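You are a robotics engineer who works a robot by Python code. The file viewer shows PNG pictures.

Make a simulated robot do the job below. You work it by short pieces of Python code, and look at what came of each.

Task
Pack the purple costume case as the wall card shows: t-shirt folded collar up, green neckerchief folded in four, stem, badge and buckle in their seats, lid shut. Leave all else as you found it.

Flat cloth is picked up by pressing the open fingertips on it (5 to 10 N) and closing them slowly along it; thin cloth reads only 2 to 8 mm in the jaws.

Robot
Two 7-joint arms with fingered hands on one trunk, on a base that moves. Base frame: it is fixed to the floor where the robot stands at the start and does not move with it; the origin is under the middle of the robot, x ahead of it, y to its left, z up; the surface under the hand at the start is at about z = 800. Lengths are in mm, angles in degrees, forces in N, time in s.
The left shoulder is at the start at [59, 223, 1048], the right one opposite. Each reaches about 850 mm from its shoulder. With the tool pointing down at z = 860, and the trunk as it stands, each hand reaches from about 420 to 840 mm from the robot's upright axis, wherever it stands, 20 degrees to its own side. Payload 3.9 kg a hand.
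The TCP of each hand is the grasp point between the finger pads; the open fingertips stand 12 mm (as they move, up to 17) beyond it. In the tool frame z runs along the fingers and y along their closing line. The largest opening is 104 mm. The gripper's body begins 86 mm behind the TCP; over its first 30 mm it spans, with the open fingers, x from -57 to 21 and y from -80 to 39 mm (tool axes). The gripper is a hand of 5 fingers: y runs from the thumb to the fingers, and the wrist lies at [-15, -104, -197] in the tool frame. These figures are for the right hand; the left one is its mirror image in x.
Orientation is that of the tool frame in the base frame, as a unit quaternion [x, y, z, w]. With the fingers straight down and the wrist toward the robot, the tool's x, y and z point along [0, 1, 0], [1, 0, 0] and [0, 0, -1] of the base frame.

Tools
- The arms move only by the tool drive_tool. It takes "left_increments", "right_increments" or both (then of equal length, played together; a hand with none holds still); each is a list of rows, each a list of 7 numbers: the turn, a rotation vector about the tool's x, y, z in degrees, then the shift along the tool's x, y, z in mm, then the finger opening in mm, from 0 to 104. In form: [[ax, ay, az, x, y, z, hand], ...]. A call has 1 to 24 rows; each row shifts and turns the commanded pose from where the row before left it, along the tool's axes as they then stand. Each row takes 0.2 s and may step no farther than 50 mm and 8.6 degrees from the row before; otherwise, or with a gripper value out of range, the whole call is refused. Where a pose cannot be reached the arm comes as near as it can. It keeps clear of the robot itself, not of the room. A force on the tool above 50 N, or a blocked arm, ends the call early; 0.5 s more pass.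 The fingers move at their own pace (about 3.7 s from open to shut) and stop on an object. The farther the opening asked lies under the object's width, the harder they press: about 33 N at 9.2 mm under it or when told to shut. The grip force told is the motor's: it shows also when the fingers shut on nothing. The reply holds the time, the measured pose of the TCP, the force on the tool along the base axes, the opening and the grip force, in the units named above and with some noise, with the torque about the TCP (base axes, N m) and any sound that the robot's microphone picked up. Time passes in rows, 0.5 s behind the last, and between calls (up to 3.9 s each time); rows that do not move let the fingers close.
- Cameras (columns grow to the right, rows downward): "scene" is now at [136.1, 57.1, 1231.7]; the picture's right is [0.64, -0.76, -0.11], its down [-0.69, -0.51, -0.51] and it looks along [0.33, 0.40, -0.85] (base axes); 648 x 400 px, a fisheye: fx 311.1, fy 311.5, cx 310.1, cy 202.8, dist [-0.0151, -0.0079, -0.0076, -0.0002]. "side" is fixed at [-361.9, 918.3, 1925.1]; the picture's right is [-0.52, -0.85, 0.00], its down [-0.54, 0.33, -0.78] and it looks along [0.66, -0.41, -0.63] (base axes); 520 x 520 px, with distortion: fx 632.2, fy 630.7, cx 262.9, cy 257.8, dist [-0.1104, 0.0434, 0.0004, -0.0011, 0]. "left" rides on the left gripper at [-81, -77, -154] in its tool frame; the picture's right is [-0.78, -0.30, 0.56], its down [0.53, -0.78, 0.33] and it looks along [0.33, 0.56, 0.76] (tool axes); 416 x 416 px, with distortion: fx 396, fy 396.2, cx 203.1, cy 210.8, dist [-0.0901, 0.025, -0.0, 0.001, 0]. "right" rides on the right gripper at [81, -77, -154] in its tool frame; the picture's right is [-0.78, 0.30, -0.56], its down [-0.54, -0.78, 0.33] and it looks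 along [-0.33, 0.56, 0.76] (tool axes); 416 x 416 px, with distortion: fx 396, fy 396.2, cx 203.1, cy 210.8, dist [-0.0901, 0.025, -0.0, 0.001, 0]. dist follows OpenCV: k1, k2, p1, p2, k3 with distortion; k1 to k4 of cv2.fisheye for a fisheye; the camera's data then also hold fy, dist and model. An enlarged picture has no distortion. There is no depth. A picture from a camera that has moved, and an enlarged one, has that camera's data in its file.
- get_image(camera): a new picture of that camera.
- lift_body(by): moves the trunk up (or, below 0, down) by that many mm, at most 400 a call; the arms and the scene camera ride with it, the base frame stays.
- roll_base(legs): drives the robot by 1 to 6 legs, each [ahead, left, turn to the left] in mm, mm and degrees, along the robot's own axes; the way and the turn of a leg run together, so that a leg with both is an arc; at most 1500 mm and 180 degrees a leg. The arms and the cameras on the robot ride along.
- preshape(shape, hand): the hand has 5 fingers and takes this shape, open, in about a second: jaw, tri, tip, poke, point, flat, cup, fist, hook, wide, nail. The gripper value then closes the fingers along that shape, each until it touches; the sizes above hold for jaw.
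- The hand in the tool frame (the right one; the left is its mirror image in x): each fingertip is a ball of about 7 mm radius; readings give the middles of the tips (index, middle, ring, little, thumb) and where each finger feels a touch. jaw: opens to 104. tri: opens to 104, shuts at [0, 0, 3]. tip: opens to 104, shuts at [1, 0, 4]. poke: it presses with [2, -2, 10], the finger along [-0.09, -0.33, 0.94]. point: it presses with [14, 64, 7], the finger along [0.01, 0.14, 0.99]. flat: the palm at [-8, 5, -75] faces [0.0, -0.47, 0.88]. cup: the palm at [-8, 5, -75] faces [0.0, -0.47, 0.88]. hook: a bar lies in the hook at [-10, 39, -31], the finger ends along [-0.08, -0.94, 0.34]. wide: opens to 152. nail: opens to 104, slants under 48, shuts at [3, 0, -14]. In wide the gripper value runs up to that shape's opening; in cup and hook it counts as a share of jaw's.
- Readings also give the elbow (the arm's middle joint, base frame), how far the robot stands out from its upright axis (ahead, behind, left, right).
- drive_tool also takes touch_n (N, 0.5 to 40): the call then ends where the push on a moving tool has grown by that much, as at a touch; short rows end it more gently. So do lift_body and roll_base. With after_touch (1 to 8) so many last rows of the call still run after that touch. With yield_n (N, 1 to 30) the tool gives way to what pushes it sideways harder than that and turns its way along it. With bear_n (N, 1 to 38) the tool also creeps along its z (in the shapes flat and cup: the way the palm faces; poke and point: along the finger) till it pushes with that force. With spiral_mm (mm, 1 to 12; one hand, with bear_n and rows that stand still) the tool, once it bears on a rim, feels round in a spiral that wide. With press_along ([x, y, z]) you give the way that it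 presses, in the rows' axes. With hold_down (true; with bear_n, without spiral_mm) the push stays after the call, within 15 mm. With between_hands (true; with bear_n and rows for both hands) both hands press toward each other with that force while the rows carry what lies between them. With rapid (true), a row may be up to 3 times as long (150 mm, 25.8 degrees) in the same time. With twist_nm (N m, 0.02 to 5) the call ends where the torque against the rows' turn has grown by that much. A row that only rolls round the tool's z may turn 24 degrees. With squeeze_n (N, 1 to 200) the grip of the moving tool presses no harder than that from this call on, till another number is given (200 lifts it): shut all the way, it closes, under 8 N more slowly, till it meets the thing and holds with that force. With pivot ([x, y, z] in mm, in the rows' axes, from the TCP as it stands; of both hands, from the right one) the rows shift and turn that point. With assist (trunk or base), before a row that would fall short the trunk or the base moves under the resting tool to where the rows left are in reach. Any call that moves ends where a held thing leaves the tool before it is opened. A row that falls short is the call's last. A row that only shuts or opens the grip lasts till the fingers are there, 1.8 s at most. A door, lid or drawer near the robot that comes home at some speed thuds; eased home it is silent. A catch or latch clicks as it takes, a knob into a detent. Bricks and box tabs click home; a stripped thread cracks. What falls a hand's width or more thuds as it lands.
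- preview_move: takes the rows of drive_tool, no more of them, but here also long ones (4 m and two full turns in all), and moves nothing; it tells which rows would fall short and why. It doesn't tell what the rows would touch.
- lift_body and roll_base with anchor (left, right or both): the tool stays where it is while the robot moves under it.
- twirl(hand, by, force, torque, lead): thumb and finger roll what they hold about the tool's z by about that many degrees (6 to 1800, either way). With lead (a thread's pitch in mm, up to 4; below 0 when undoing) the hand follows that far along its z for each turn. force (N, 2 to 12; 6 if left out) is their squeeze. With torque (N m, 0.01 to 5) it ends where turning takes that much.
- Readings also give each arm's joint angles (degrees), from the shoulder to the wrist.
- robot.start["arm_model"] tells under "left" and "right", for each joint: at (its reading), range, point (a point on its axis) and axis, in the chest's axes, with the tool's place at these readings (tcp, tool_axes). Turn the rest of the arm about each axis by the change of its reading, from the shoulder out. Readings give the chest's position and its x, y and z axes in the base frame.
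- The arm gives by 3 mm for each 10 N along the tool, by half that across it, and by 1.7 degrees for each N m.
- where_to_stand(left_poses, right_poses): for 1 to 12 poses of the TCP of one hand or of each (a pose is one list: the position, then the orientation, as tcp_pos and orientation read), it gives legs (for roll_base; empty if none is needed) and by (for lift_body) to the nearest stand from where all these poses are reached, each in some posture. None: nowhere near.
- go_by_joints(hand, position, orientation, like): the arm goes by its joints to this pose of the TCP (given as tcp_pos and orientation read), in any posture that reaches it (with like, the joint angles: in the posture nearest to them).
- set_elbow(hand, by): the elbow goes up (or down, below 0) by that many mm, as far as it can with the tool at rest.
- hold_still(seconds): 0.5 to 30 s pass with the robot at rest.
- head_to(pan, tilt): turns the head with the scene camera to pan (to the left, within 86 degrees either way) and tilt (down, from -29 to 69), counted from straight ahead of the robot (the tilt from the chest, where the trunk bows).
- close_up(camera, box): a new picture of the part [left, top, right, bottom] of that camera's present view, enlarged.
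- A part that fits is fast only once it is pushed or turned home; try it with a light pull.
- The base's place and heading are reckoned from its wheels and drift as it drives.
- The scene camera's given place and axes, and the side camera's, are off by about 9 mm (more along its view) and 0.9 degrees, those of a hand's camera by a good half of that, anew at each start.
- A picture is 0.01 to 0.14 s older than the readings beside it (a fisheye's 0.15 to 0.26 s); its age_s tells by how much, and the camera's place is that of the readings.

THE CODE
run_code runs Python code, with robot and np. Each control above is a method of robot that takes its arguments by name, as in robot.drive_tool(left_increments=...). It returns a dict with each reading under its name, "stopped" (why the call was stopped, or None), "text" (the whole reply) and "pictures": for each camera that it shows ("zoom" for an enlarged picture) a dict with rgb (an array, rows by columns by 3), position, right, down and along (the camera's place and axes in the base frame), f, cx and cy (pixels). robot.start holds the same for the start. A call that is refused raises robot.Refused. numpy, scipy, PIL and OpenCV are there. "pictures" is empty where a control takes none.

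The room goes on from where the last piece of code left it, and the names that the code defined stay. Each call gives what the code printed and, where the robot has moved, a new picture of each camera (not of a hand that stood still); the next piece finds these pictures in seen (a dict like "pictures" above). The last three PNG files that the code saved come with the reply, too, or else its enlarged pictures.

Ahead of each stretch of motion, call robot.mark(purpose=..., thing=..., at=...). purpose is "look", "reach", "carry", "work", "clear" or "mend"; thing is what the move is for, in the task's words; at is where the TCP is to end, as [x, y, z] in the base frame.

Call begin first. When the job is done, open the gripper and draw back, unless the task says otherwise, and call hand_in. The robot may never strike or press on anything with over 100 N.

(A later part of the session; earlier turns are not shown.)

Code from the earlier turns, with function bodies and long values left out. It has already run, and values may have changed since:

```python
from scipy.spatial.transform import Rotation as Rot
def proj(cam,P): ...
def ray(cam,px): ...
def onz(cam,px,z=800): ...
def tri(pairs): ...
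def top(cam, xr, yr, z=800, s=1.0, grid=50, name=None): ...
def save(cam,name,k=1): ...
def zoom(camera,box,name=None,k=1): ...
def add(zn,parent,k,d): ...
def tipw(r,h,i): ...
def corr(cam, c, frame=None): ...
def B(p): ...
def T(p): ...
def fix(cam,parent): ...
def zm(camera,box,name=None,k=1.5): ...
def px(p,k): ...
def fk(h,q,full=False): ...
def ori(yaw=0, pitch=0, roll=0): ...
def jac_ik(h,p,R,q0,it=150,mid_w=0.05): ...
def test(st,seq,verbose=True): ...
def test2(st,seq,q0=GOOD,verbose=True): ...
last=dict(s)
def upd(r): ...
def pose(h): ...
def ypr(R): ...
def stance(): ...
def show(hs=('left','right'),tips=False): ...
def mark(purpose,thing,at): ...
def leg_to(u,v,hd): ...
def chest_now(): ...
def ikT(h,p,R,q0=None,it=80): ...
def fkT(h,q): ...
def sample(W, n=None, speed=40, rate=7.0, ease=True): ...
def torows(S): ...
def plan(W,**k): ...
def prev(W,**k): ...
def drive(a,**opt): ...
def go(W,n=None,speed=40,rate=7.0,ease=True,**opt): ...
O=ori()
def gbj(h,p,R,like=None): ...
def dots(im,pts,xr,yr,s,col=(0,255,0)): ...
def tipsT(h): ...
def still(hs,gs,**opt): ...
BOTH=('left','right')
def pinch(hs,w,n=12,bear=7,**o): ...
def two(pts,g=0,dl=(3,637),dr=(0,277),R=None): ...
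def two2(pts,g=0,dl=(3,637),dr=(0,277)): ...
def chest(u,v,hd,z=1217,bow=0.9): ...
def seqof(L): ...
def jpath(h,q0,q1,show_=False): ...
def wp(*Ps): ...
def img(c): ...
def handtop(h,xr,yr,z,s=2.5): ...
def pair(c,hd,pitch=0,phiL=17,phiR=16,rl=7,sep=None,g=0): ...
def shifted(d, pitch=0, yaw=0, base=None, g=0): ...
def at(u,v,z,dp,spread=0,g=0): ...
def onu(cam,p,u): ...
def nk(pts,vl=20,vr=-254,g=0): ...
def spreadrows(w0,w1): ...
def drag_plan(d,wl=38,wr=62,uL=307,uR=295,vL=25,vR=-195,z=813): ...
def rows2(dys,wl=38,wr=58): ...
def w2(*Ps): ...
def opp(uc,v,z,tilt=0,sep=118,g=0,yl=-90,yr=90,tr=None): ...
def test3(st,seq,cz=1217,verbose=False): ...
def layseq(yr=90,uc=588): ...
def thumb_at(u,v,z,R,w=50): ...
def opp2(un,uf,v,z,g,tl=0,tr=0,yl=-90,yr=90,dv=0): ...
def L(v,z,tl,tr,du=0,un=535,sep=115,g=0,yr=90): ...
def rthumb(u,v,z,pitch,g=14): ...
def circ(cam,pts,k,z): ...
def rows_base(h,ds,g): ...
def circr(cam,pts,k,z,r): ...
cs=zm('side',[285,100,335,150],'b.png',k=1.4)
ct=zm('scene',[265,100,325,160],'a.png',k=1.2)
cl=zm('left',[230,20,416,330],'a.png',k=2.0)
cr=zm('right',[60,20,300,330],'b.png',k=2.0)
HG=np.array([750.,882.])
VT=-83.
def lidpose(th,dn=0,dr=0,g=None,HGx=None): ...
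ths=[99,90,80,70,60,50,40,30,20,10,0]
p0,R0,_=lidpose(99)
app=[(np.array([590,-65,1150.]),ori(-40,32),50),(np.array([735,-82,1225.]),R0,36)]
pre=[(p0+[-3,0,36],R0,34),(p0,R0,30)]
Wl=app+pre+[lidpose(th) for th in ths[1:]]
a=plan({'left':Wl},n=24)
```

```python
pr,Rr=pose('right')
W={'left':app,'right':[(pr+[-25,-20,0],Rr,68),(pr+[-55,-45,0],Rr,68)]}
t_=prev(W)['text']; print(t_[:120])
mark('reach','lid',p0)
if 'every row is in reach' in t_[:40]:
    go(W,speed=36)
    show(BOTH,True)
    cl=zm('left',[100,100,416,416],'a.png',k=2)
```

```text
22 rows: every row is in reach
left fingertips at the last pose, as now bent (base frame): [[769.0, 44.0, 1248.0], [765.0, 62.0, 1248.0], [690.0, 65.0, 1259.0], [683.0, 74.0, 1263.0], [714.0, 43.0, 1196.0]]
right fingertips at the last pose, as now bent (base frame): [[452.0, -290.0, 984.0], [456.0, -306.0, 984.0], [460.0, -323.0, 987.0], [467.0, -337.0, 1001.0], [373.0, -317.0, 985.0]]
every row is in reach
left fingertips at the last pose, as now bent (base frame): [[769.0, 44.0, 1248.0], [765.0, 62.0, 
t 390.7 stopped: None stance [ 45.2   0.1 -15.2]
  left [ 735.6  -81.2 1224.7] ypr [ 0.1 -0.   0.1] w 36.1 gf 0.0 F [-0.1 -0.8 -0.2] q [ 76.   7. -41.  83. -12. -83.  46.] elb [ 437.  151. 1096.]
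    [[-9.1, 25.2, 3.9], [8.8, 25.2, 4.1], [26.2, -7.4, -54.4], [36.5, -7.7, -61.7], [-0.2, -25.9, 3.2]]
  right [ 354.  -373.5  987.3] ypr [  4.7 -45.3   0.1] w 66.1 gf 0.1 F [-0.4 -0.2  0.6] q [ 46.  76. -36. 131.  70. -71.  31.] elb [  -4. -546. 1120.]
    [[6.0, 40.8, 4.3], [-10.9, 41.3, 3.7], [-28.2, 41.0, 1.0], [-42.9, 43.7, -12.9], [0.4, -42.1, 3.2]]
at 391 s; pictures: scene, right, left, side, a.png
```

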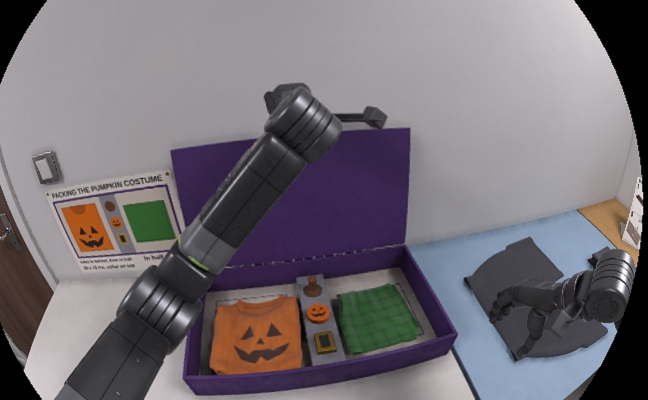

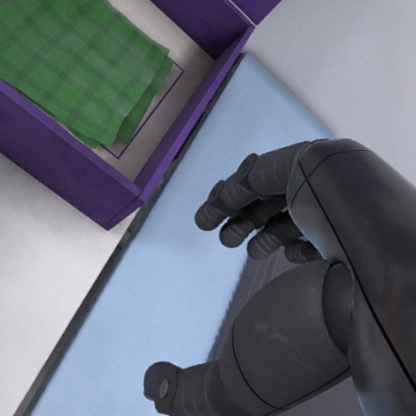

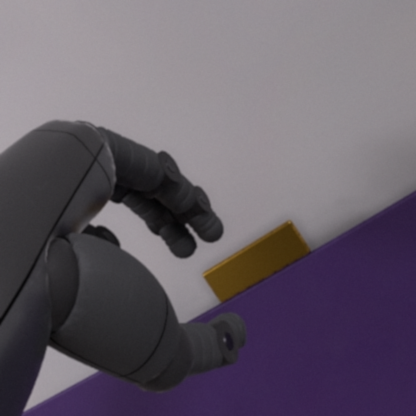

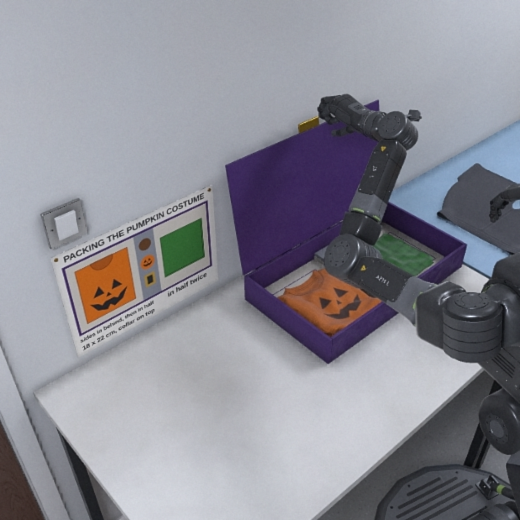

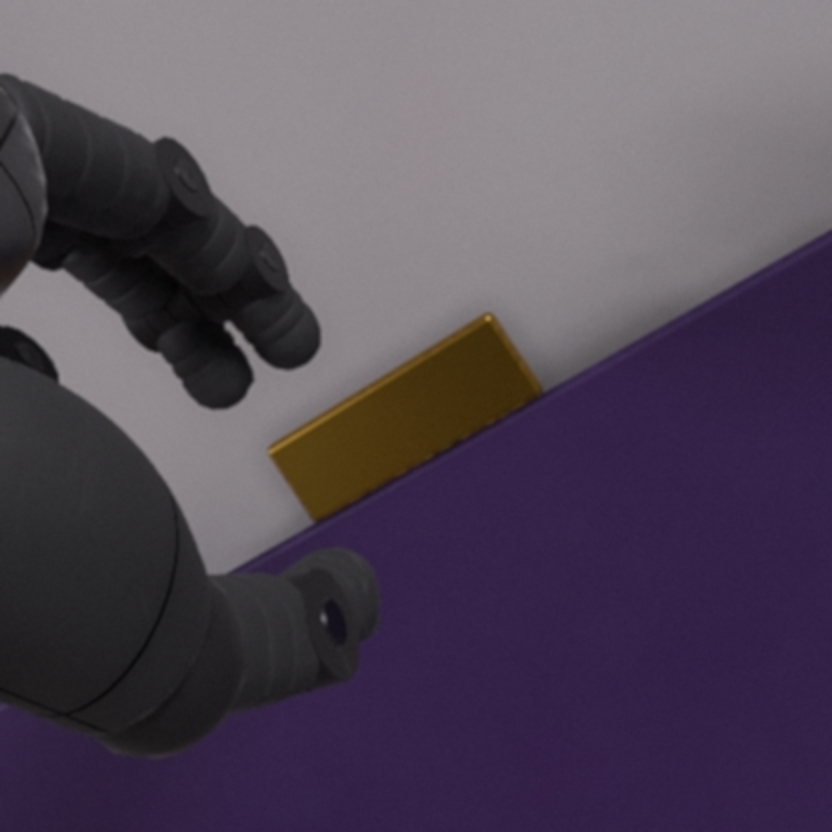

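```python
Rlid=R0; R0=O
print(ypr(pose('left')[1]),ypr(pose('right')[1]),ypr(ori(-40,58)))
for n,a,b,s in [('TL',(272,452),(224,344),(211,361)),('TR',(488,318),(527,319),(484,246))]:
    print(n,'hand+side',tri([(cl,px(a,2)),(cs,px(s,1.4))]),'hand+scene',tri([(cl,px(a,2)),(ct,px(b,1.2))]))
for u in (796,800,804,808):
    A=onu(cl,px((272,452),2),u);Bq=onu(cl,px((488,318),2),u); print(u,np.round(A,1),np.round(Bq,1),'width',np.round(A[1]-Bq[1],1),'r',np.round(np.hypot(u-750,A[2]-882),1))
Wl=[(p0+[-3,0,36],Rlid,34),(p0,Rlid,30)]+[lidpose(th) for th in ths[1:]]
a=plan({'left':Wl},n=24)
print(robot.preview_move(**a)['text'][:300])
q=np.array(last['left_joint angles'])
for p,R,w in Wl:
    q,ep,er,mg,ps=ikT('left',p,R,q)[:5]
    cp,cR=chest_now(); print(np.round(p),q.round(0),round(ep),round(mg),np.round(cR@ps[3]+cp))
```

```text
[-0.1 45.   0.2] [ 4.7 -0.3  0. ] [-40.  58.   0.]
TL hand+side (array([ 803.8,  -48.5, 1205.3]), [1.1, 1.1]) hand+scene (array([ 806.4,  -47.9, 1207.3]), [1.6, 1.6])
TR hand+side (array([ 803.1, -114.9, 1205.7]), [1.4, 1.4]) hand+scene (array([ 805.8, -115. , 1207.9]), [1.5, 1.5])
796 [ 796.   -52.7 1208.8] [ 796.  -116.8 1209.3] width 64.0 r 330.0
800 [ 800.   -50.8 1207.6] [ 800.  -116.  1208.1] width 65.2 r 329.4
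804 [ 804.   -48.9 1206.3] [ 804.  -115.3 1206.9] width 66.4 r 328.8
808 [ 808.   -47.  1205.1] [ 808.  -114.5 1205.6] width 67.5 r 328.2
every row is in reach
left fingertips at the last pose, as now bent (base frame): [[451.0, -23.0, 907.0], [460.0, -7.0, 907.0], [410.0, 40.0, 911.0], [411.0, 54.0, 914.0], [432.0, -1.0, 864.0]]
[ 796.  -83. 1219.] [ 82.   8. -45.  67.  -7. -71.  51.] 0 31 [ 442.  150. 1128.]
[ 799.  -83. 1183.] [ 79.  10. -50.  69.  -7. -70.  56.] 0 33 [ 442.  162. 1114.]
[ 752.  -83. 1191.] [ 77.  12. -51.  82.  -8. -79.  56.] 0 35 [ 441.  177. 1102.]
[ 698.  -83. 1190.] [ 72.  12. -48.  94. -13. -88.  53.] 0 27 [ 433.  176. 1074.]
[ 645.  -83. 1179.] [ 61.   7. -41. 107. -22. -91.  44.] 0 24 [ 407.  158. 1019.]
[ 595.  -83. 1159.] [ 50.   4. -37. 119. -25. -88.  35.] 0 25 [370. 151. 966.]
[ 549.  -82. 1130.] [ 40.   5. -38. 129. -26. -84.  33.] 0 15 [332. 166. 925.]
[ 508.  -82. 1093.] [ 30.   9. -41. 136. -27. -77.  34.] 0 8 [291. 201. 893.]
[ 475.  -82. 1048.] [ 19.  16. -44. 140. -30. -66.  39.] 0 4 [246. 253. 874.]
[452. -81. 997.] [ 10.  24. -45. 138. -35. -50.  47.] 0 6 [204. 307. 873.]
[438. -81. 943.] [  1.  28. -43. 132. -43. -33.  58.] 0 12 [167. 342. 880.]
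[434. -81. 888.] [-10.  21. -35. 123. -63. -17.  70.] 0 21 [104. 322. 868.]
at 391 s; pictures: scene, side
```

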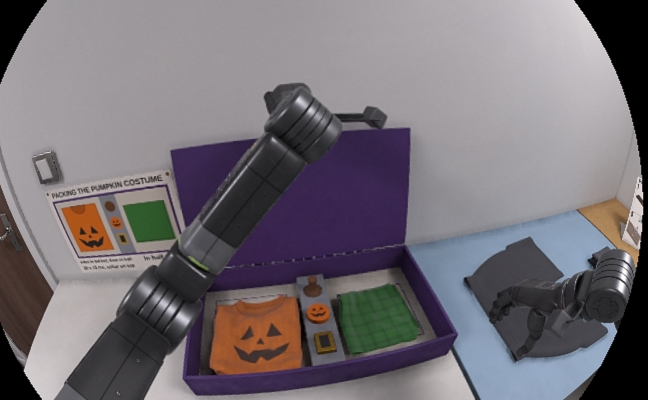

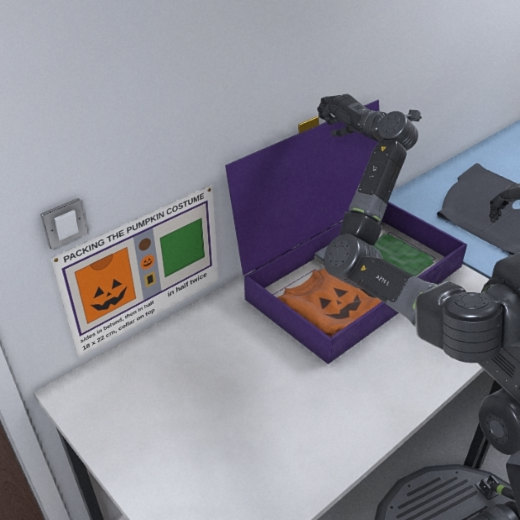

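```python
from scipy.optimize import least_squares
AM=robot.start['arm_model']['left']
def fkc(q,AMx=AM):
    Rc=np.eye(3); tc=np.zeros(3); pts=[]
    for i in range(7):
        p=np.array(AMx['point'][i]); ax=np.array(AMx['axis'][i]); ax/=np.linalg.norm(ax)
        pts.append(Rc@p+tc)
        Ri=Rot.from_rotvec(ax*np.radians(q[i]-AMx['at'][i])).as_matrix()
        tc=Rc@(p-Ri@p)+tc; Rc=Rc@Ri
    return Rc@np.array(AMx['tcp'])+tc, Rc@np.array(AMx['tool_axes']).T, pts
cp,cR=chest_now()
q=np.array(last['left_joint angles']); pp,RR,pts=fkc(q); print(np.round(cR@pp+cp),np.round(cR@pts[3]+cp))
lo,hi=np.array(AM['range']).T
def ik_el(p,R,zel,q0):
    def f(q):
        pp,RR,pts=fkc(q)
        return np.r_[cR@pp+cp-p, np.degrees(Rot.from_matrix((cR@RR).T@R.as_matrix()).as_rotvec())*3, 0.05*((cR@pts[3]+cp)[2]-zel)]
    s=least_squares(f,np.clip(q0,lo+1,hi-1),bounds=(lo,hi)); pp,RR,pts=fkc(s.x)
    return s.x,np.abs(s.fun[:6]).max(),cR@pts[3]+cp
for zs in ([1160,1160,1150,1140,1120,1100,1080,1060,1040,1020,1000,980],):
    q=np.array(last['left_joint angles'])
    for (p,R,w),zel in zip(Wl,zs):
        q,e,el=ik_el(p,R,zel,q); print(np.round(p),q.round(0),round(e,1),'margin',np.minimum(q-lo,hi-q).min().round(0),np.round(el))
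```

```text
[ 734.  -83. 1225.] [ 436.  147. 1096.]
[ 796.  -83. 1219.] [ 88.  12. -59.  67.   2. -71.  60.] 0.0 margin 35.0 [ 448.  173. 1160.]
[ 799.  -83. 1183.] [ 88.  15. -68.  69.   4. -70.  68.] 0.0 margin 38.0 [ 449.  188. 1160.]
[ 752.  -83. 1191.] [ 86.  18. -66.  82.   2. -79.  68.] 0.0 margin 36.0 [ 449.  203. 1150.]
[ 698.  -83. 1190.] [ 84.  20. -67.  94.   0. -89.  69.] 0.0 margin 26.0 [ 448.  214. 1140.]
[ 645.  -83. 1179.] [ 81.  21. -66. 107.  -3. -96.  68.] 0.0 margin 19.0 [ 445.  224. 1120.]
[ 595.  -83. 1159.] [ 77.  25. -67. 119.  -5. -97.  69.] 0.0 margin 18.0 [ 439.  244. 1100.]
[ 549.  -82. 1130.] [ 72.  28. -71. 129.  -9. -97.  72.] 0.0 margin 15.0 [ 431.  264. 1080.]
[ 508.  -82. 1093.] [ 68.  31. -77. 136. -16. -95.  76.] 0.0 margin 8.0 [ 419.  285. 1060.]
[ 475.  -82. 1048.] [ 63.  36. -86. 140. -26. -89.  81.] 0.0 margin 4.0 [ 402.  311. 1040.]
[452. -81. 997.] [ 56.  40. -93. 138. -40. -79.  87.] 0.0 margin 6.0 [ 379.  339. 1020.]
[438. -81. 943.] [ 48.  44. -95. 132. -53. -67.  96.] 0.0 margin 12.0 [ 349.  365. 1000.]
[434. -81. 888.] [ 43.  42. -98. 123. -65. -66. 105.] 0.0 margin 21.0 [336. 360. 980.]
at 391 s; pictures: none, as the robot has not moved
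```

```python
def at_fingers(u,z,w,R=Rlid,v=-82.): return (np.array([u,v,z])-R.apply([0,w/2+7.3,4]),R,w)
mark('reach','lid',at_fingers(819.3,1195,32)[0])
go({'left':[at_fingers(812,1236,34),at_fingers(819.5,1222,32)]},speed=20)
show(['left'])
go({'left':[at_fingers(819.3,1195,32)]},n=6,touch_n=3)
show(['left'],True); print(np.round(tipsT('left'),1)); print([l for l in last['text'].split('\n') if 'touch' in l])
cl=zm('left',[110,140,340,370],'a.png',k=1.8)
cs=zm('side',[280,90,360,160],'b.png',k=1.6)
```

```text
t 392.2 stopped: None stance [ 45.2   0.1 -15.2]
  left [ 800.5  -82.1 1208. ] ypr [ 0.5 44.8 -0.4] w 31.8 gf 0.1 F [ 0.1 -0.6 -0.1] q [ 78.   5. -40.  67. -12. -70.  48.] elb [ 437.  140. 1109.]
t 394.0 stopped: None stance [ 45.2   0.1 -15.2]
  left [ 799.2  -82.  1181.4] ypr [-0.6 44.9  0.3] w 32.7 gf 0.1 F [ 0.9 -0.6  0.1] q [ 75.   6. -41.  69. -13. -69.  49.] elb [ 435.  149. 1093.]
    [[-8.2, 24.4, 4.0], [9.2, 23.6, 4.1], [24.1, -7.0, -54.5], [35.8, -7.5, -62.1], [0.0, -23.4, 2.3]]
[[ 819.3  -90.4 1195.8]
 [ 818.9  -73.  1195.2]
 [ 755.9  -57.8 1215.2]
 [ 750.3  -46.1 1220.2]
 [ 784.2  -81.9 1163.3]]
['left_touch: [[-9.5, 25.2, -10.2], -, -, -, -]']
at 394 s; pictures: scene, left, side, a.png, b.png
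```

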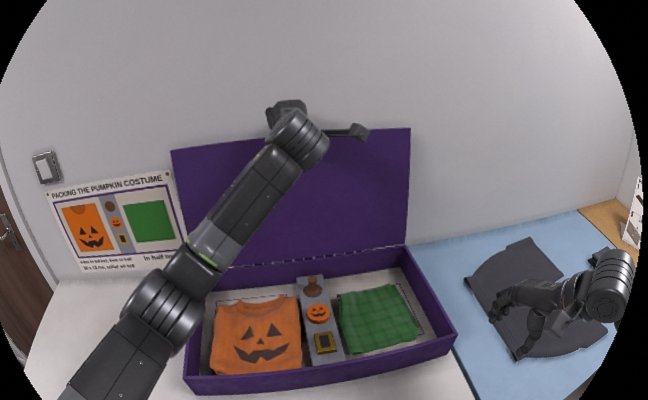

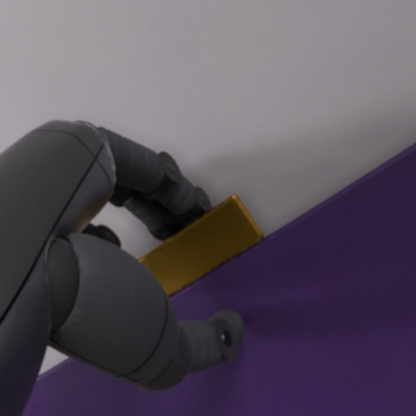

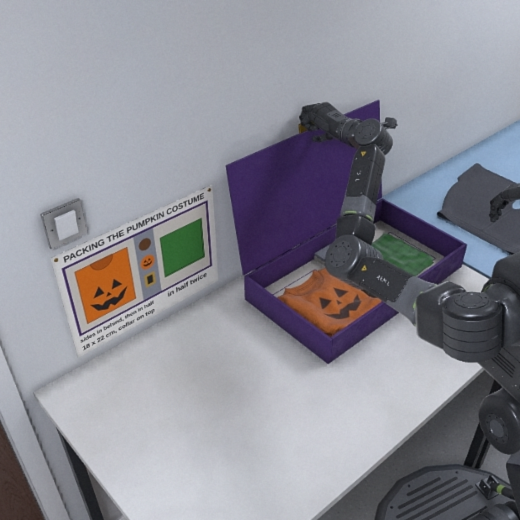

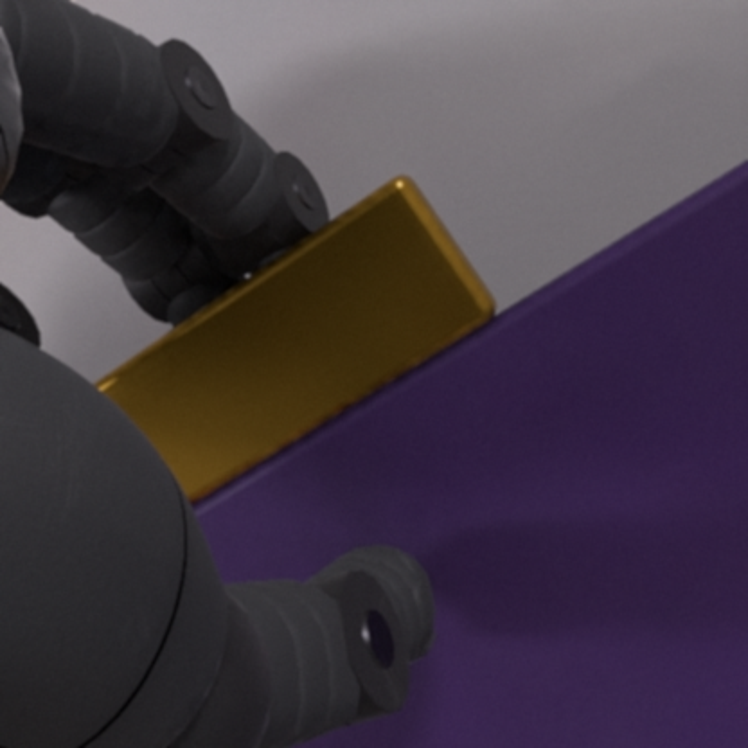

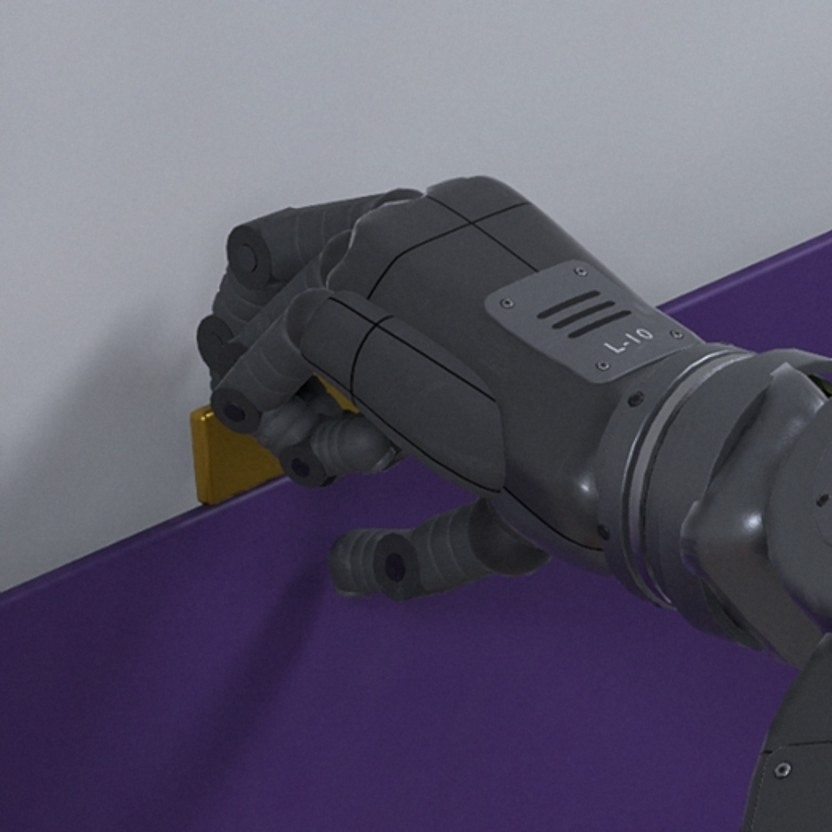

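```python
VT=-82.
def lidpose(th,dn=0,dr=0,g=None):
    f=np.clip((99-th)/99,0,1)
    p=45+13*f; yaw=-36*np.clip((f-0.33)/0.67,0,1)
    R=ori(yaw,p); y=R.apply([0,1,0]); z=R.apply([0,0,1])
    t=np.radians(th); er=np.array([-np.cos(t),0,np.sin(t)]); n=np.array([np.sin(t),0,np.cos(t)])
    w=float(np.interp(th,[0,70,80,90,99],[14,14,18,23,28])) if g is None else g
    D=w+14.6
    rm=318.5-abs(D*(y@er))/2+dr
    nm=-7.5+D*(y@n)/2+dn
    mid=np.array([HG[0],VT,HG[1]])+rm*er+nm*n
    return (mid-3.5*z,R,w)
print(robot.preview_move(**plan({'left':[lidpose(t) for t in range(95,-1,-5)]},n=24))['text'][:200])
mark('work','lid',lidpose(0)[0])
go({'left':[lidpose(t) for t in (96,92,87,82,77,72)]},speed=16)
show(['left'],True); print(np.round(tipsT('left'),1)); print([l for l in last['text'].split('\n') if 'touch' in l or 'sound' in l])
cl=zm('left',[110,140,340,370],'a.png',k=1.8)
```

```text
every row is in reach
left fingertips at the last pose, as now bent (base frame): [[455.0, -20.0, 906.0], [462.0, -4.0, 905.0], [410.0, 39.0, 910.0], [409.0, 52.0, 913.0], [435.0, -1.0, 865.0]]
t 397.1 stopped: None stance [ 45.2   0.1 -15.2]
  left [ 656.1  -82.4 1181.4] ypr [ 0.1 48.9 -0. ] w 15.1 gf 0.0 F [-0.7 -0.6  0.1] q [ 65.   8. -45. 103. -21. -92.  48.] elb [ 418.  166. 1038.]
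    [[-9.2, 14.3, 4.3], [8.3, 14.5, 3.5], [24.1, -7.0, -54.5], [35.8, -7.5, -62.1], [-0.1, -16.8, 3.1]]
[[ 668.7  -91.6 1189.3]
 [ 668.2  -74.1 1190. ]
 [ 610.4  -58.3 1212. ]
 [ 604.3  -46.6 1216.6]
 [ 647.3  -82.5 1166.7]]
['left_touch: [-, -, -, -, [-0.2, -9.8, 6.3]]']
at 397 s; pictures: scene, left, side, a.png
```

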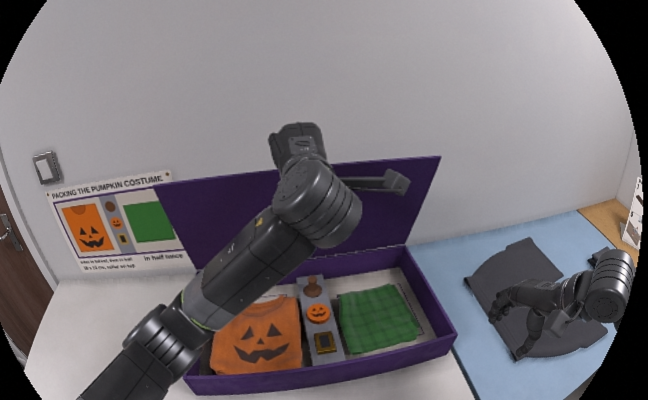

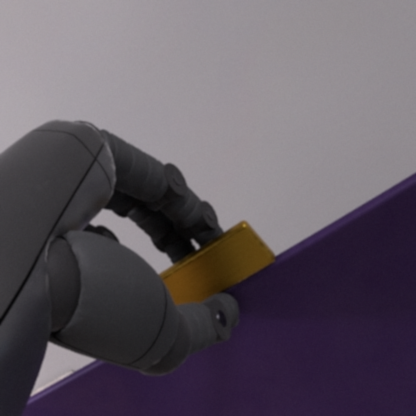

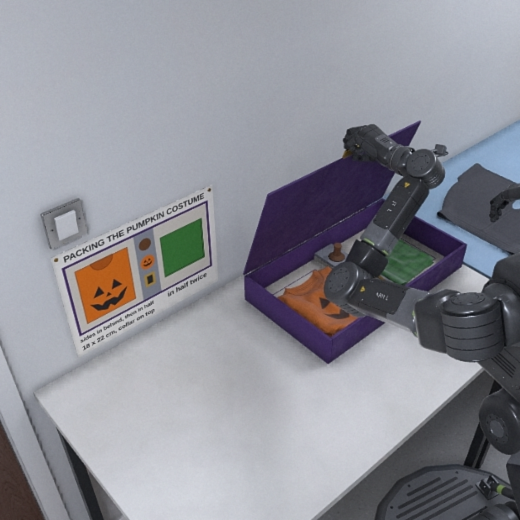

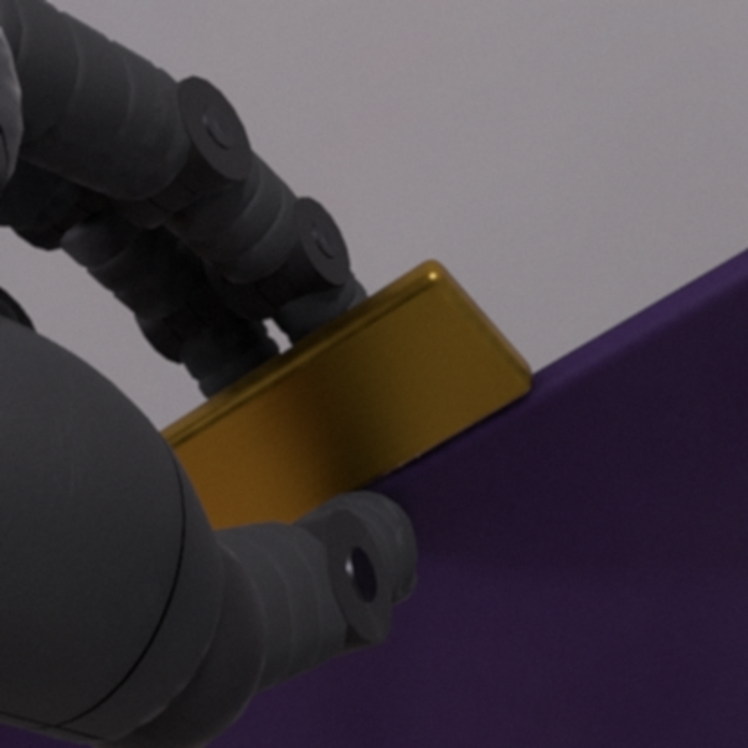

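```python
mark('work','lid',lidpose(25)[0])
upd(robot.set_elbow(hand='left',by=100))
show(['left'])
Wl={'left':[lidpose(t) for t in range(67,24,-6)]}
t_=prev({'left':Wl['left']+[lidpose(t) for t in (18,10,0)]})['text']; print(t_[:200])
if 'every row is in reach' in t_[:40]:
    go(Wl,speed=20)
    show(['left'],True); print(np.round(tipsT('left'),1)); print([l for l in last['text'].split('\n') if 'touch' in l or 'sound' in l])
    cl=zm('left',[110,140,340,370],'a.png',k=1.8)
```

```text
t 398.3 stopped: None stance [ 45.2   0.1 -15.2]
  left [ 655.7  -82.8 1181.1] ypr [ 0.2 49.   0. ] w 13.3 gf 0.2 F [-0.5 -0.6 -0.1] q [ 85.  21. -71. 103.  -1. -97.  73.] elb [ 449.  222. 1142.]
12 rows: every row is in reach
left fingertips at the last pose, as now bent (base frame): [[448.0, -17.0, 899.0], [456.0, -1.0, 900.0], [408.0, 41.0, 913.0], [407.0, 53.0, 916.0], [437.0, -2.0, 875.0]]
every row is in reach
left fingertips at the last pose, as now bent (base frame): [[448.0, -17.0, 899.0], [456.0, -1.0, 900.0], [408.0, 41.0, 913.0], [407.0, 53.0, 916.0], [437.0, -2.0, 875.0]]
t 401.9 stopped: None stance [ 45.2   0.1 -15.2]
  left [ 461.7  -80.8 1024.3] ypr [-22.1  54.3  -0.2] w 14.5 gf 0.0 F [-0.9 -0.7 -1.6] q [  67.   30.  -97.  138.  -31. -102.   86.] elb [ 417.  279. 1045.]
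    [[-9.2, 14.3, 4.3], [8.3, 14.5, 3.5], [24.1, -7.0, -54.5], [35.8, -7.5, -62.1], [0.8, -14.7, 3.3]]
[[ 469.2  -93.8 1033.4]
 [ 475.3  -77.4 1034. ]
 [ 426.1  -40.1 1050.4]
 [ 424.5  -26.9 1054.4]
 [ 456.5  -77.8 1010.4]]
['left_touch: [-, -, -, -, [0.9, -9.0, 1.0]]']
at 402 s; pictures: scene, left, side, a.png
```

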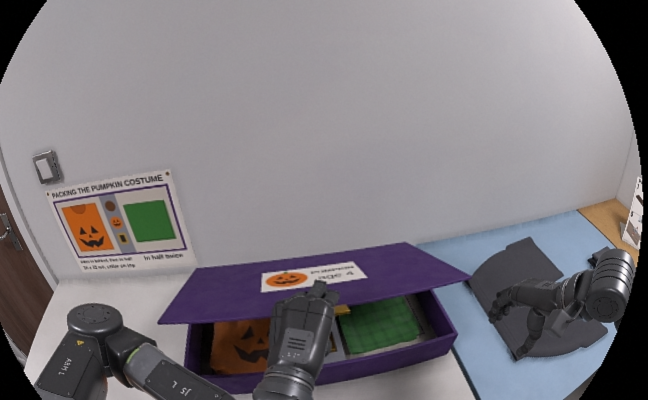

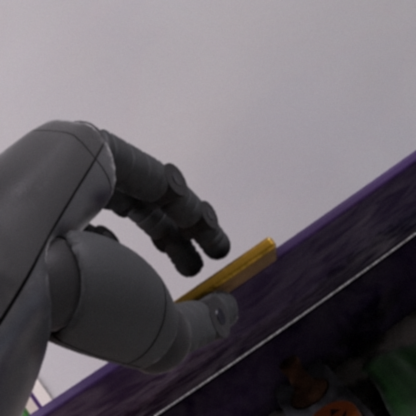

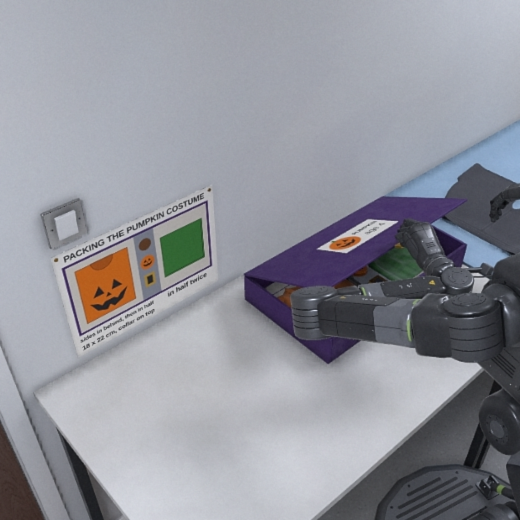

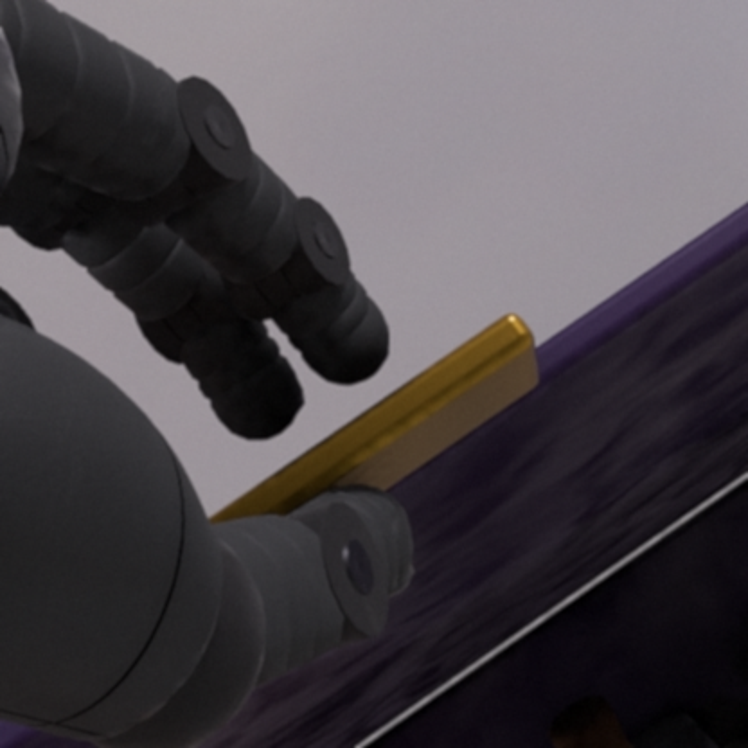

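```python
def onv(cam,p,v):
    a=onu(cam,p,400.); b=onu(cam,p,500.); return a+(b-a)*(v-a[1])/(b[1]-a[1])
for v in (-113,-115,-117):
    A=onv(cl,px((532,338),1.8),v); Bq=onv(cl,px((538,385),1.8),v); print(v,'tab end',np.round(A,1),round(np.hypot(A[0]-750,A[2]-882),1),'tab root',np.round(Bq,1),round(np.hypot(Bq[0]-750,Bq[2]-882),1))
t=tipsT('left')[4]; print('thumb r',np.hypot(t[0]-750,t[2]-882))
cs=zm('side',[370,200,470,300],'b.png',k=1.6)
```

```text
-113 tab end [ 438.  -113.  1024.2] 342.9 tab root [ 458.6 -113.  1014.7] 320.2
-115 tab end [ 451.4 -115.  1022. ] 329.8 tab root [ 473.7 -115.  1011.6] 305.2
-117 tab end [ 464.7 -117.  1019.7] 316.8 tab root [ 488.7 -117.  1008.6] 290.3
thumb r 320.3519686405132
at 402 s; pictures: b.png
```

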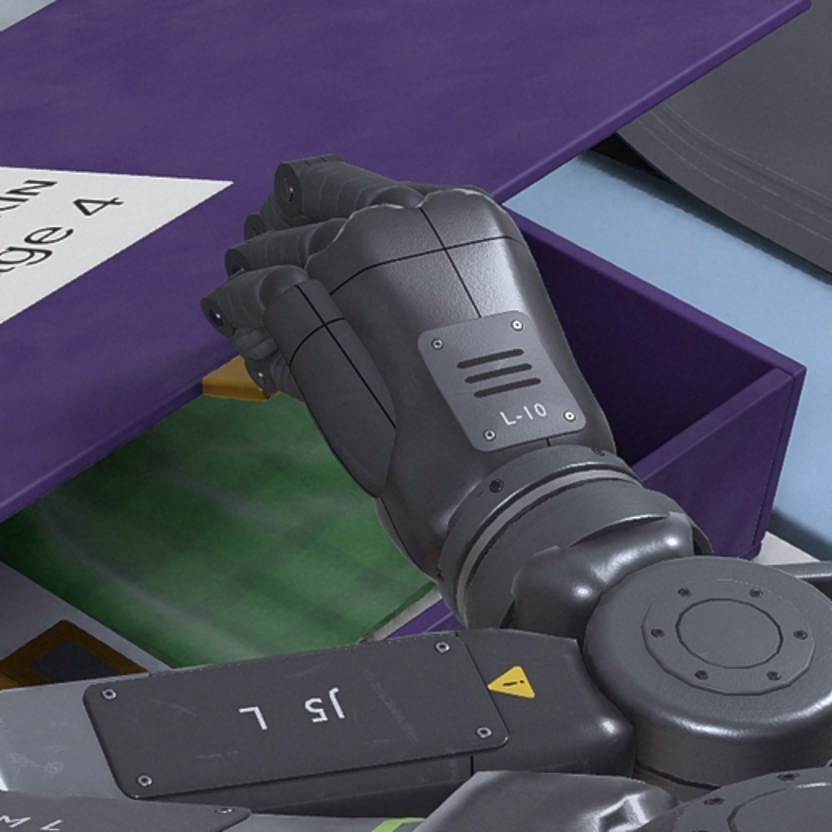

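```python
mark('work','lid',lidpose(0)[0])
go({'left':[lidpose(t,dr=0.5) for t in (20,15,10,6,3)]},speed=15)
show(['left']); print(np.round(tipsT('left')[4],1)); print([l for l in last['text'].split('\n') if 'touch' in l or 'sound' in l])
if last['left_elbow'][2]>900 and last['stopped'] is None:
    go({'left':[lidpose(t,dr=0.5) for t in (1.5,0,-0.7)]},n=9,touch_n=5)
    show(['left'],True); print(np.round(tipsT('left'),1)); print([l for l in last['text'].split('\n') if 'touch' in l or 'sound' in l or 'heard' in l])
cl=zm('left',[110,140,340,370],'a.png',k=1.8)
cs=zm('side',[230,190,480,380],'b.png',k=1.8)
```

```text
t 404.6 stopped: None stance [ 45.2   0.1 -15.2]
  left [435.9 -80.4 905.3] ypr [-34.7  57.7   0.1] w 14.5 gf 0.0 F [-1.1 -0.9 -2. ] q [  58.   36. -114.  126.  -56.  -85.  105.] elb [ 387.  321. 1012.]
[431.8 -77.4 892.4]
['left_touch: [-, -, -, -, [-0.3, -14.2, -13.2]]']
t 407.4 stopped: None stance [ 45.2   0.1 -15.2]
  left [435.6 -81.  884.9] ypr [-36.2  58.3   0.1] w 13.7 gf 0.0 F [-0.4 -0.2  0.7] q [  57.   36. -115.  122.  -59.  -83.  108.] elb [ 382.  323. 1005.]
    [[-9.2, 14.3, 4.3], [8.3, 14.5, 3.5], [24.1, -7.0, -54.5], [35.8, -7.5, -62.1], [0.4, -14.5, 2.4]]
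[[439.2 -95.  894.8]
 [449.  -80.5 895.4]
 [409.3 -32.  907.6]
 [410.8 -18.6 911.2]
 [431.3 -77.3 871.3]]
[]
at 407 s; pictures: scene, left, side, a.png, b.png
```

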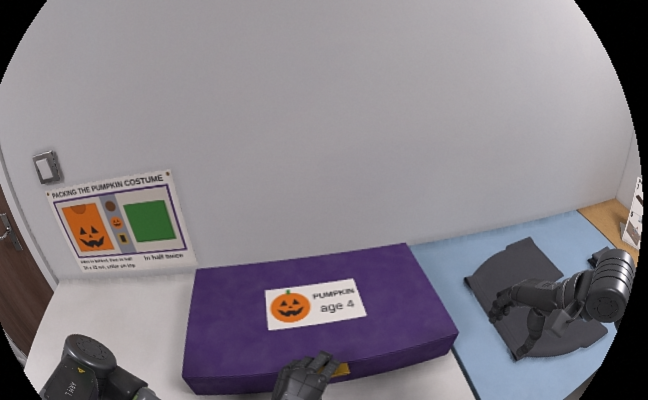

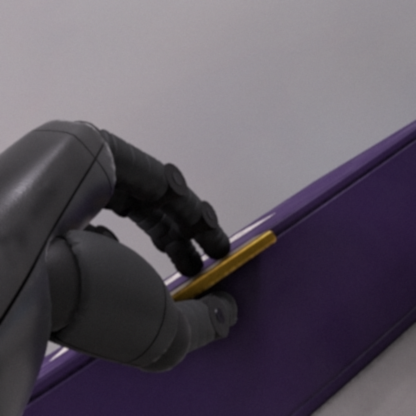

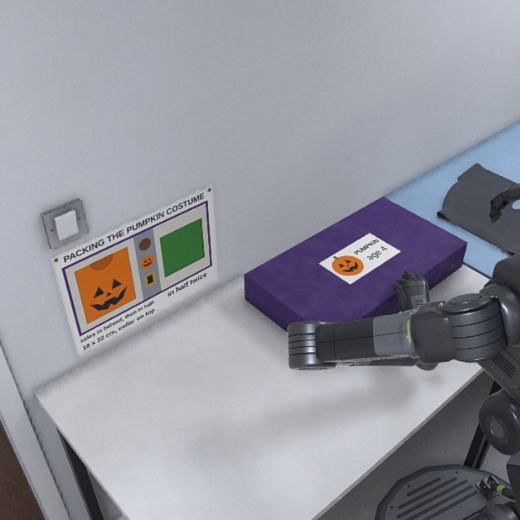

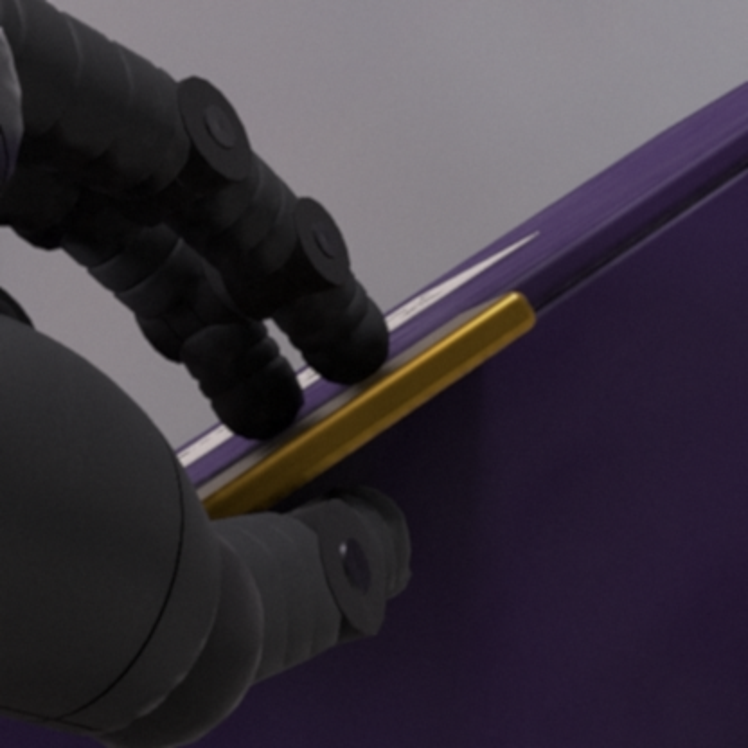

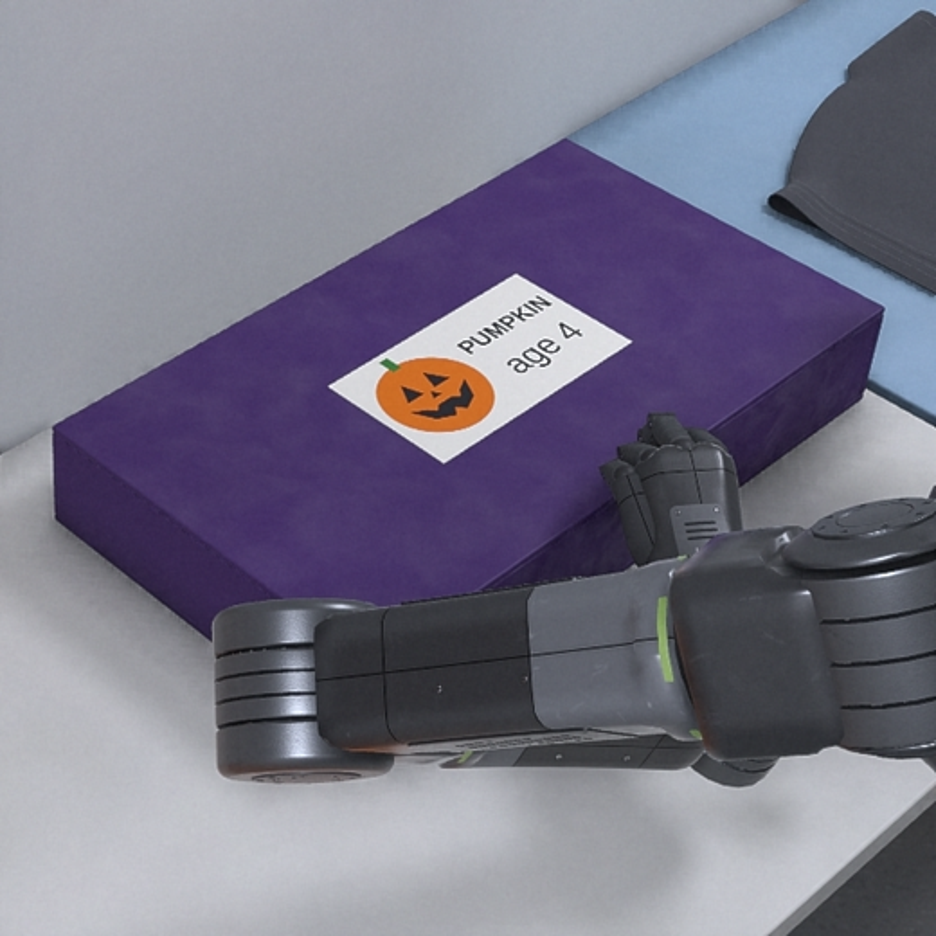

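```python
cr=zm('right',[70,120,230,260],'a.png',k=2)
cl=zm('left',[270,120,416,266],'b.png',k=2)
print(last['text'][-700:])
```

```text
contact_force: [-0.4, 0.0, 0.2]
right_ft_torque: [0.0, -0.05, -0.01]
right_grip_width: 66.1
right_gripper_force: 0.1
right_shape: jaw
right_fingertips: [[6.0, 40.8, 4.3], [-10.9, 41.3, 3.7], [-28.2, 41.0, 1.0], [-42.9, 43.7, -12.9], [0.4, -42.1, 3.2]]
right_joint angles: [45.8, 76.3, -35.8, 130.7, 69.7, -70.9, 30.5]
right_elbow: [91.0, -538.0, 1120.0]
left joints allow a turn about the tool's z of: [200.0, -140.0]
trunk travel left (down, up): [-289.0, 102.0]
robot x, y, heading: [44.5, 7.9, -5.2]
stands out: [470.0, 370.0, 470.0, 610.0]
chest position: [25.5, 7.5, 1174.3]
chest axes: [[0.9954, -0.0875, -0.0395], [0.0876, 0.9962, 0.001], [0.0392, -0.0045, 0.9992]]
head pan, tilt: [6.0, 29.9]
at 407 s; pictures: a.png, b.png
```

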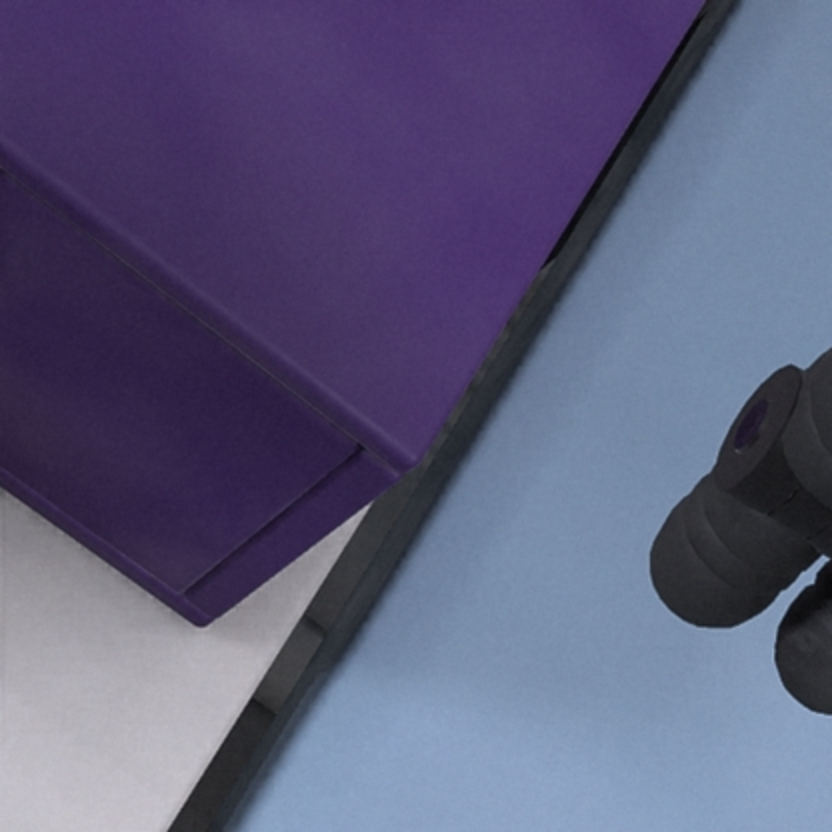

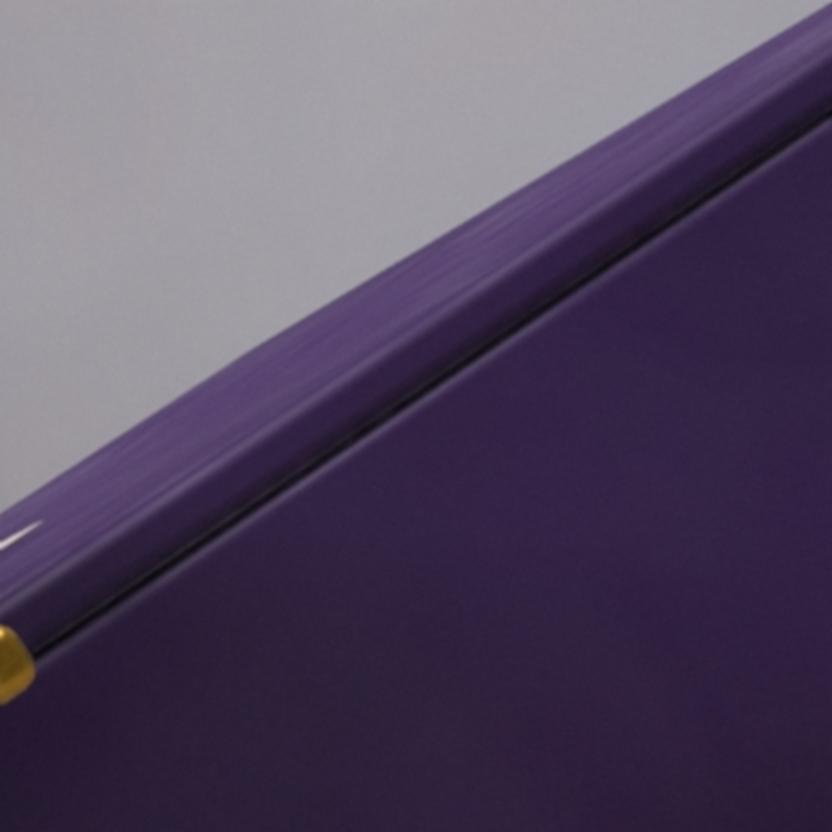

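```python
pl,Rl=pose('left')
W={'left':[(pl+[-8,5,0],Rl,24),(pl+[-42,28,3],Rl,40),(np.array([385,-10,965.]),ori(-36,42),90)]}
t_=prev(W)['text']; print(t_[:160])
mark('clear','lid',[235,-10,965])
if 'every row is in reach' in t_[:40]:
    go(W,speed=18)
    show(['left'])
    upd(robot.roll_base(legs=[leg_to(-110,0,-15)]))
    show(BOTH)
```

```text
6 rows: left hand would fall short: row 5, 6 (row 5: joint 4 at its end (1 is at the shoulder); short by 22.0 mm and 3.0 degrees; the last pose is in reach with the trunk moved by 100.0 mm; with assist the robot looks for a place from which the rows are in reach)
left fingertips at the last pose, as now bent (base frame): [[389.0, 43.0, 971.0], [398.0, 59.0, 972.0], [355.0, 98.0, 1001.0], [355.0, 110.0, 1006.0], [374.0, 62.0, 953.0]]
left hand would fall short: row 5, 6 (row 5: joint 4 at its end (1 is at the shoulder); short by 22.0 mm and 3.0 degrees; the last pose is in reach with the tru
at 407 s; pictures: scene, side
```

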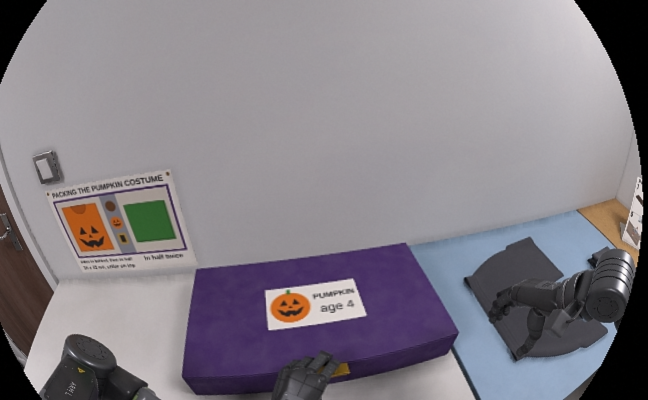

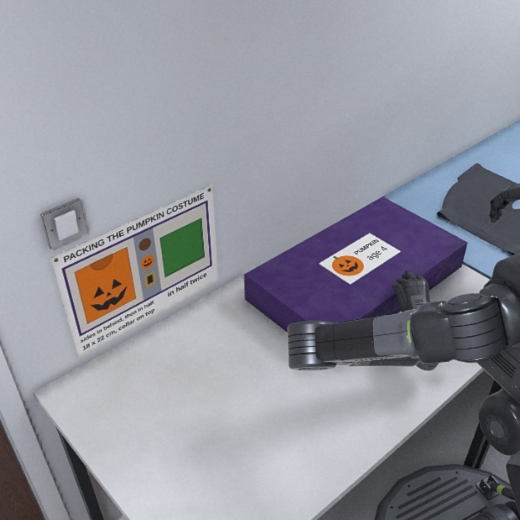

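```python
W={'left':[(pl+[-8,5,0],Rl,24),(pl+[-40,22,6],Rl,45),(pl+[-42,22,22],ori(-36,52),70)]}
t_=prev(W)['text']; print(t_[:160])
mark('clear','lid',[235,-55,907])
if 'every row is in reach' in t_[:40]:
    go(W,speed=9)
    show(['left'])
    upd(robot.roll_base(legs=[leg_to(-125,0,-15)]))
    show(BOTH)
    cs=zm('side',[130,160,500,420],'b.png',k=1.8)
```

```text
4 rows: every row is in reach
left fingertips at the last pose, as now bent (base frame): [[405.0, -3.0, 915.0], [413.0, 13.0, 916.0], [366.0, 53.0, 935.0], [366.0, 66.0, 939.0], [392.0, 14.0, 893.0]]
every row is in reach
left fingertips at the last pose, as now bent (base frame): [[405.0, -3.0, 915.0], [413.0, 13.0, 916.0], [366.0, 53.0, 935.0], [366.0, 66.
t 409.7 stopped: None stance [ 45.2   0.1 -15.2]
  left [393.4 -59.  907.1] ypr [-35.6  51.8  -0.4] w 69.9 gf 0.1 F [-0.  -0.7  0. ] q [  57.   38. -116.  135.  -54.  -87.   99.] elb [ 378.  336. 1011.]
t 411.7 stopped: None stance [-124.9    1.6  -15. ]
  left [226.2 -59.6 907.3] ypr [-35.4  51.9  -0.4] w 70.0 gf 0.0 F [-0.2 -0.3  0. ] q [  57.   38. -116.  135.  -54.  -87.   99.] elb [ 210.  336. 1011.]
  right [ 186.5 -374.   988.8] ypr [ 5.  -0.2  0. ] w 66.1 gf 0.1 F [-0.6  0.3  0.3] q [ 46.  76. -36. 131.  70. -71.  30.] elb [-170. -547. 1120.]
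at 412 s; pictures: scene, right, left, side, b.png
```

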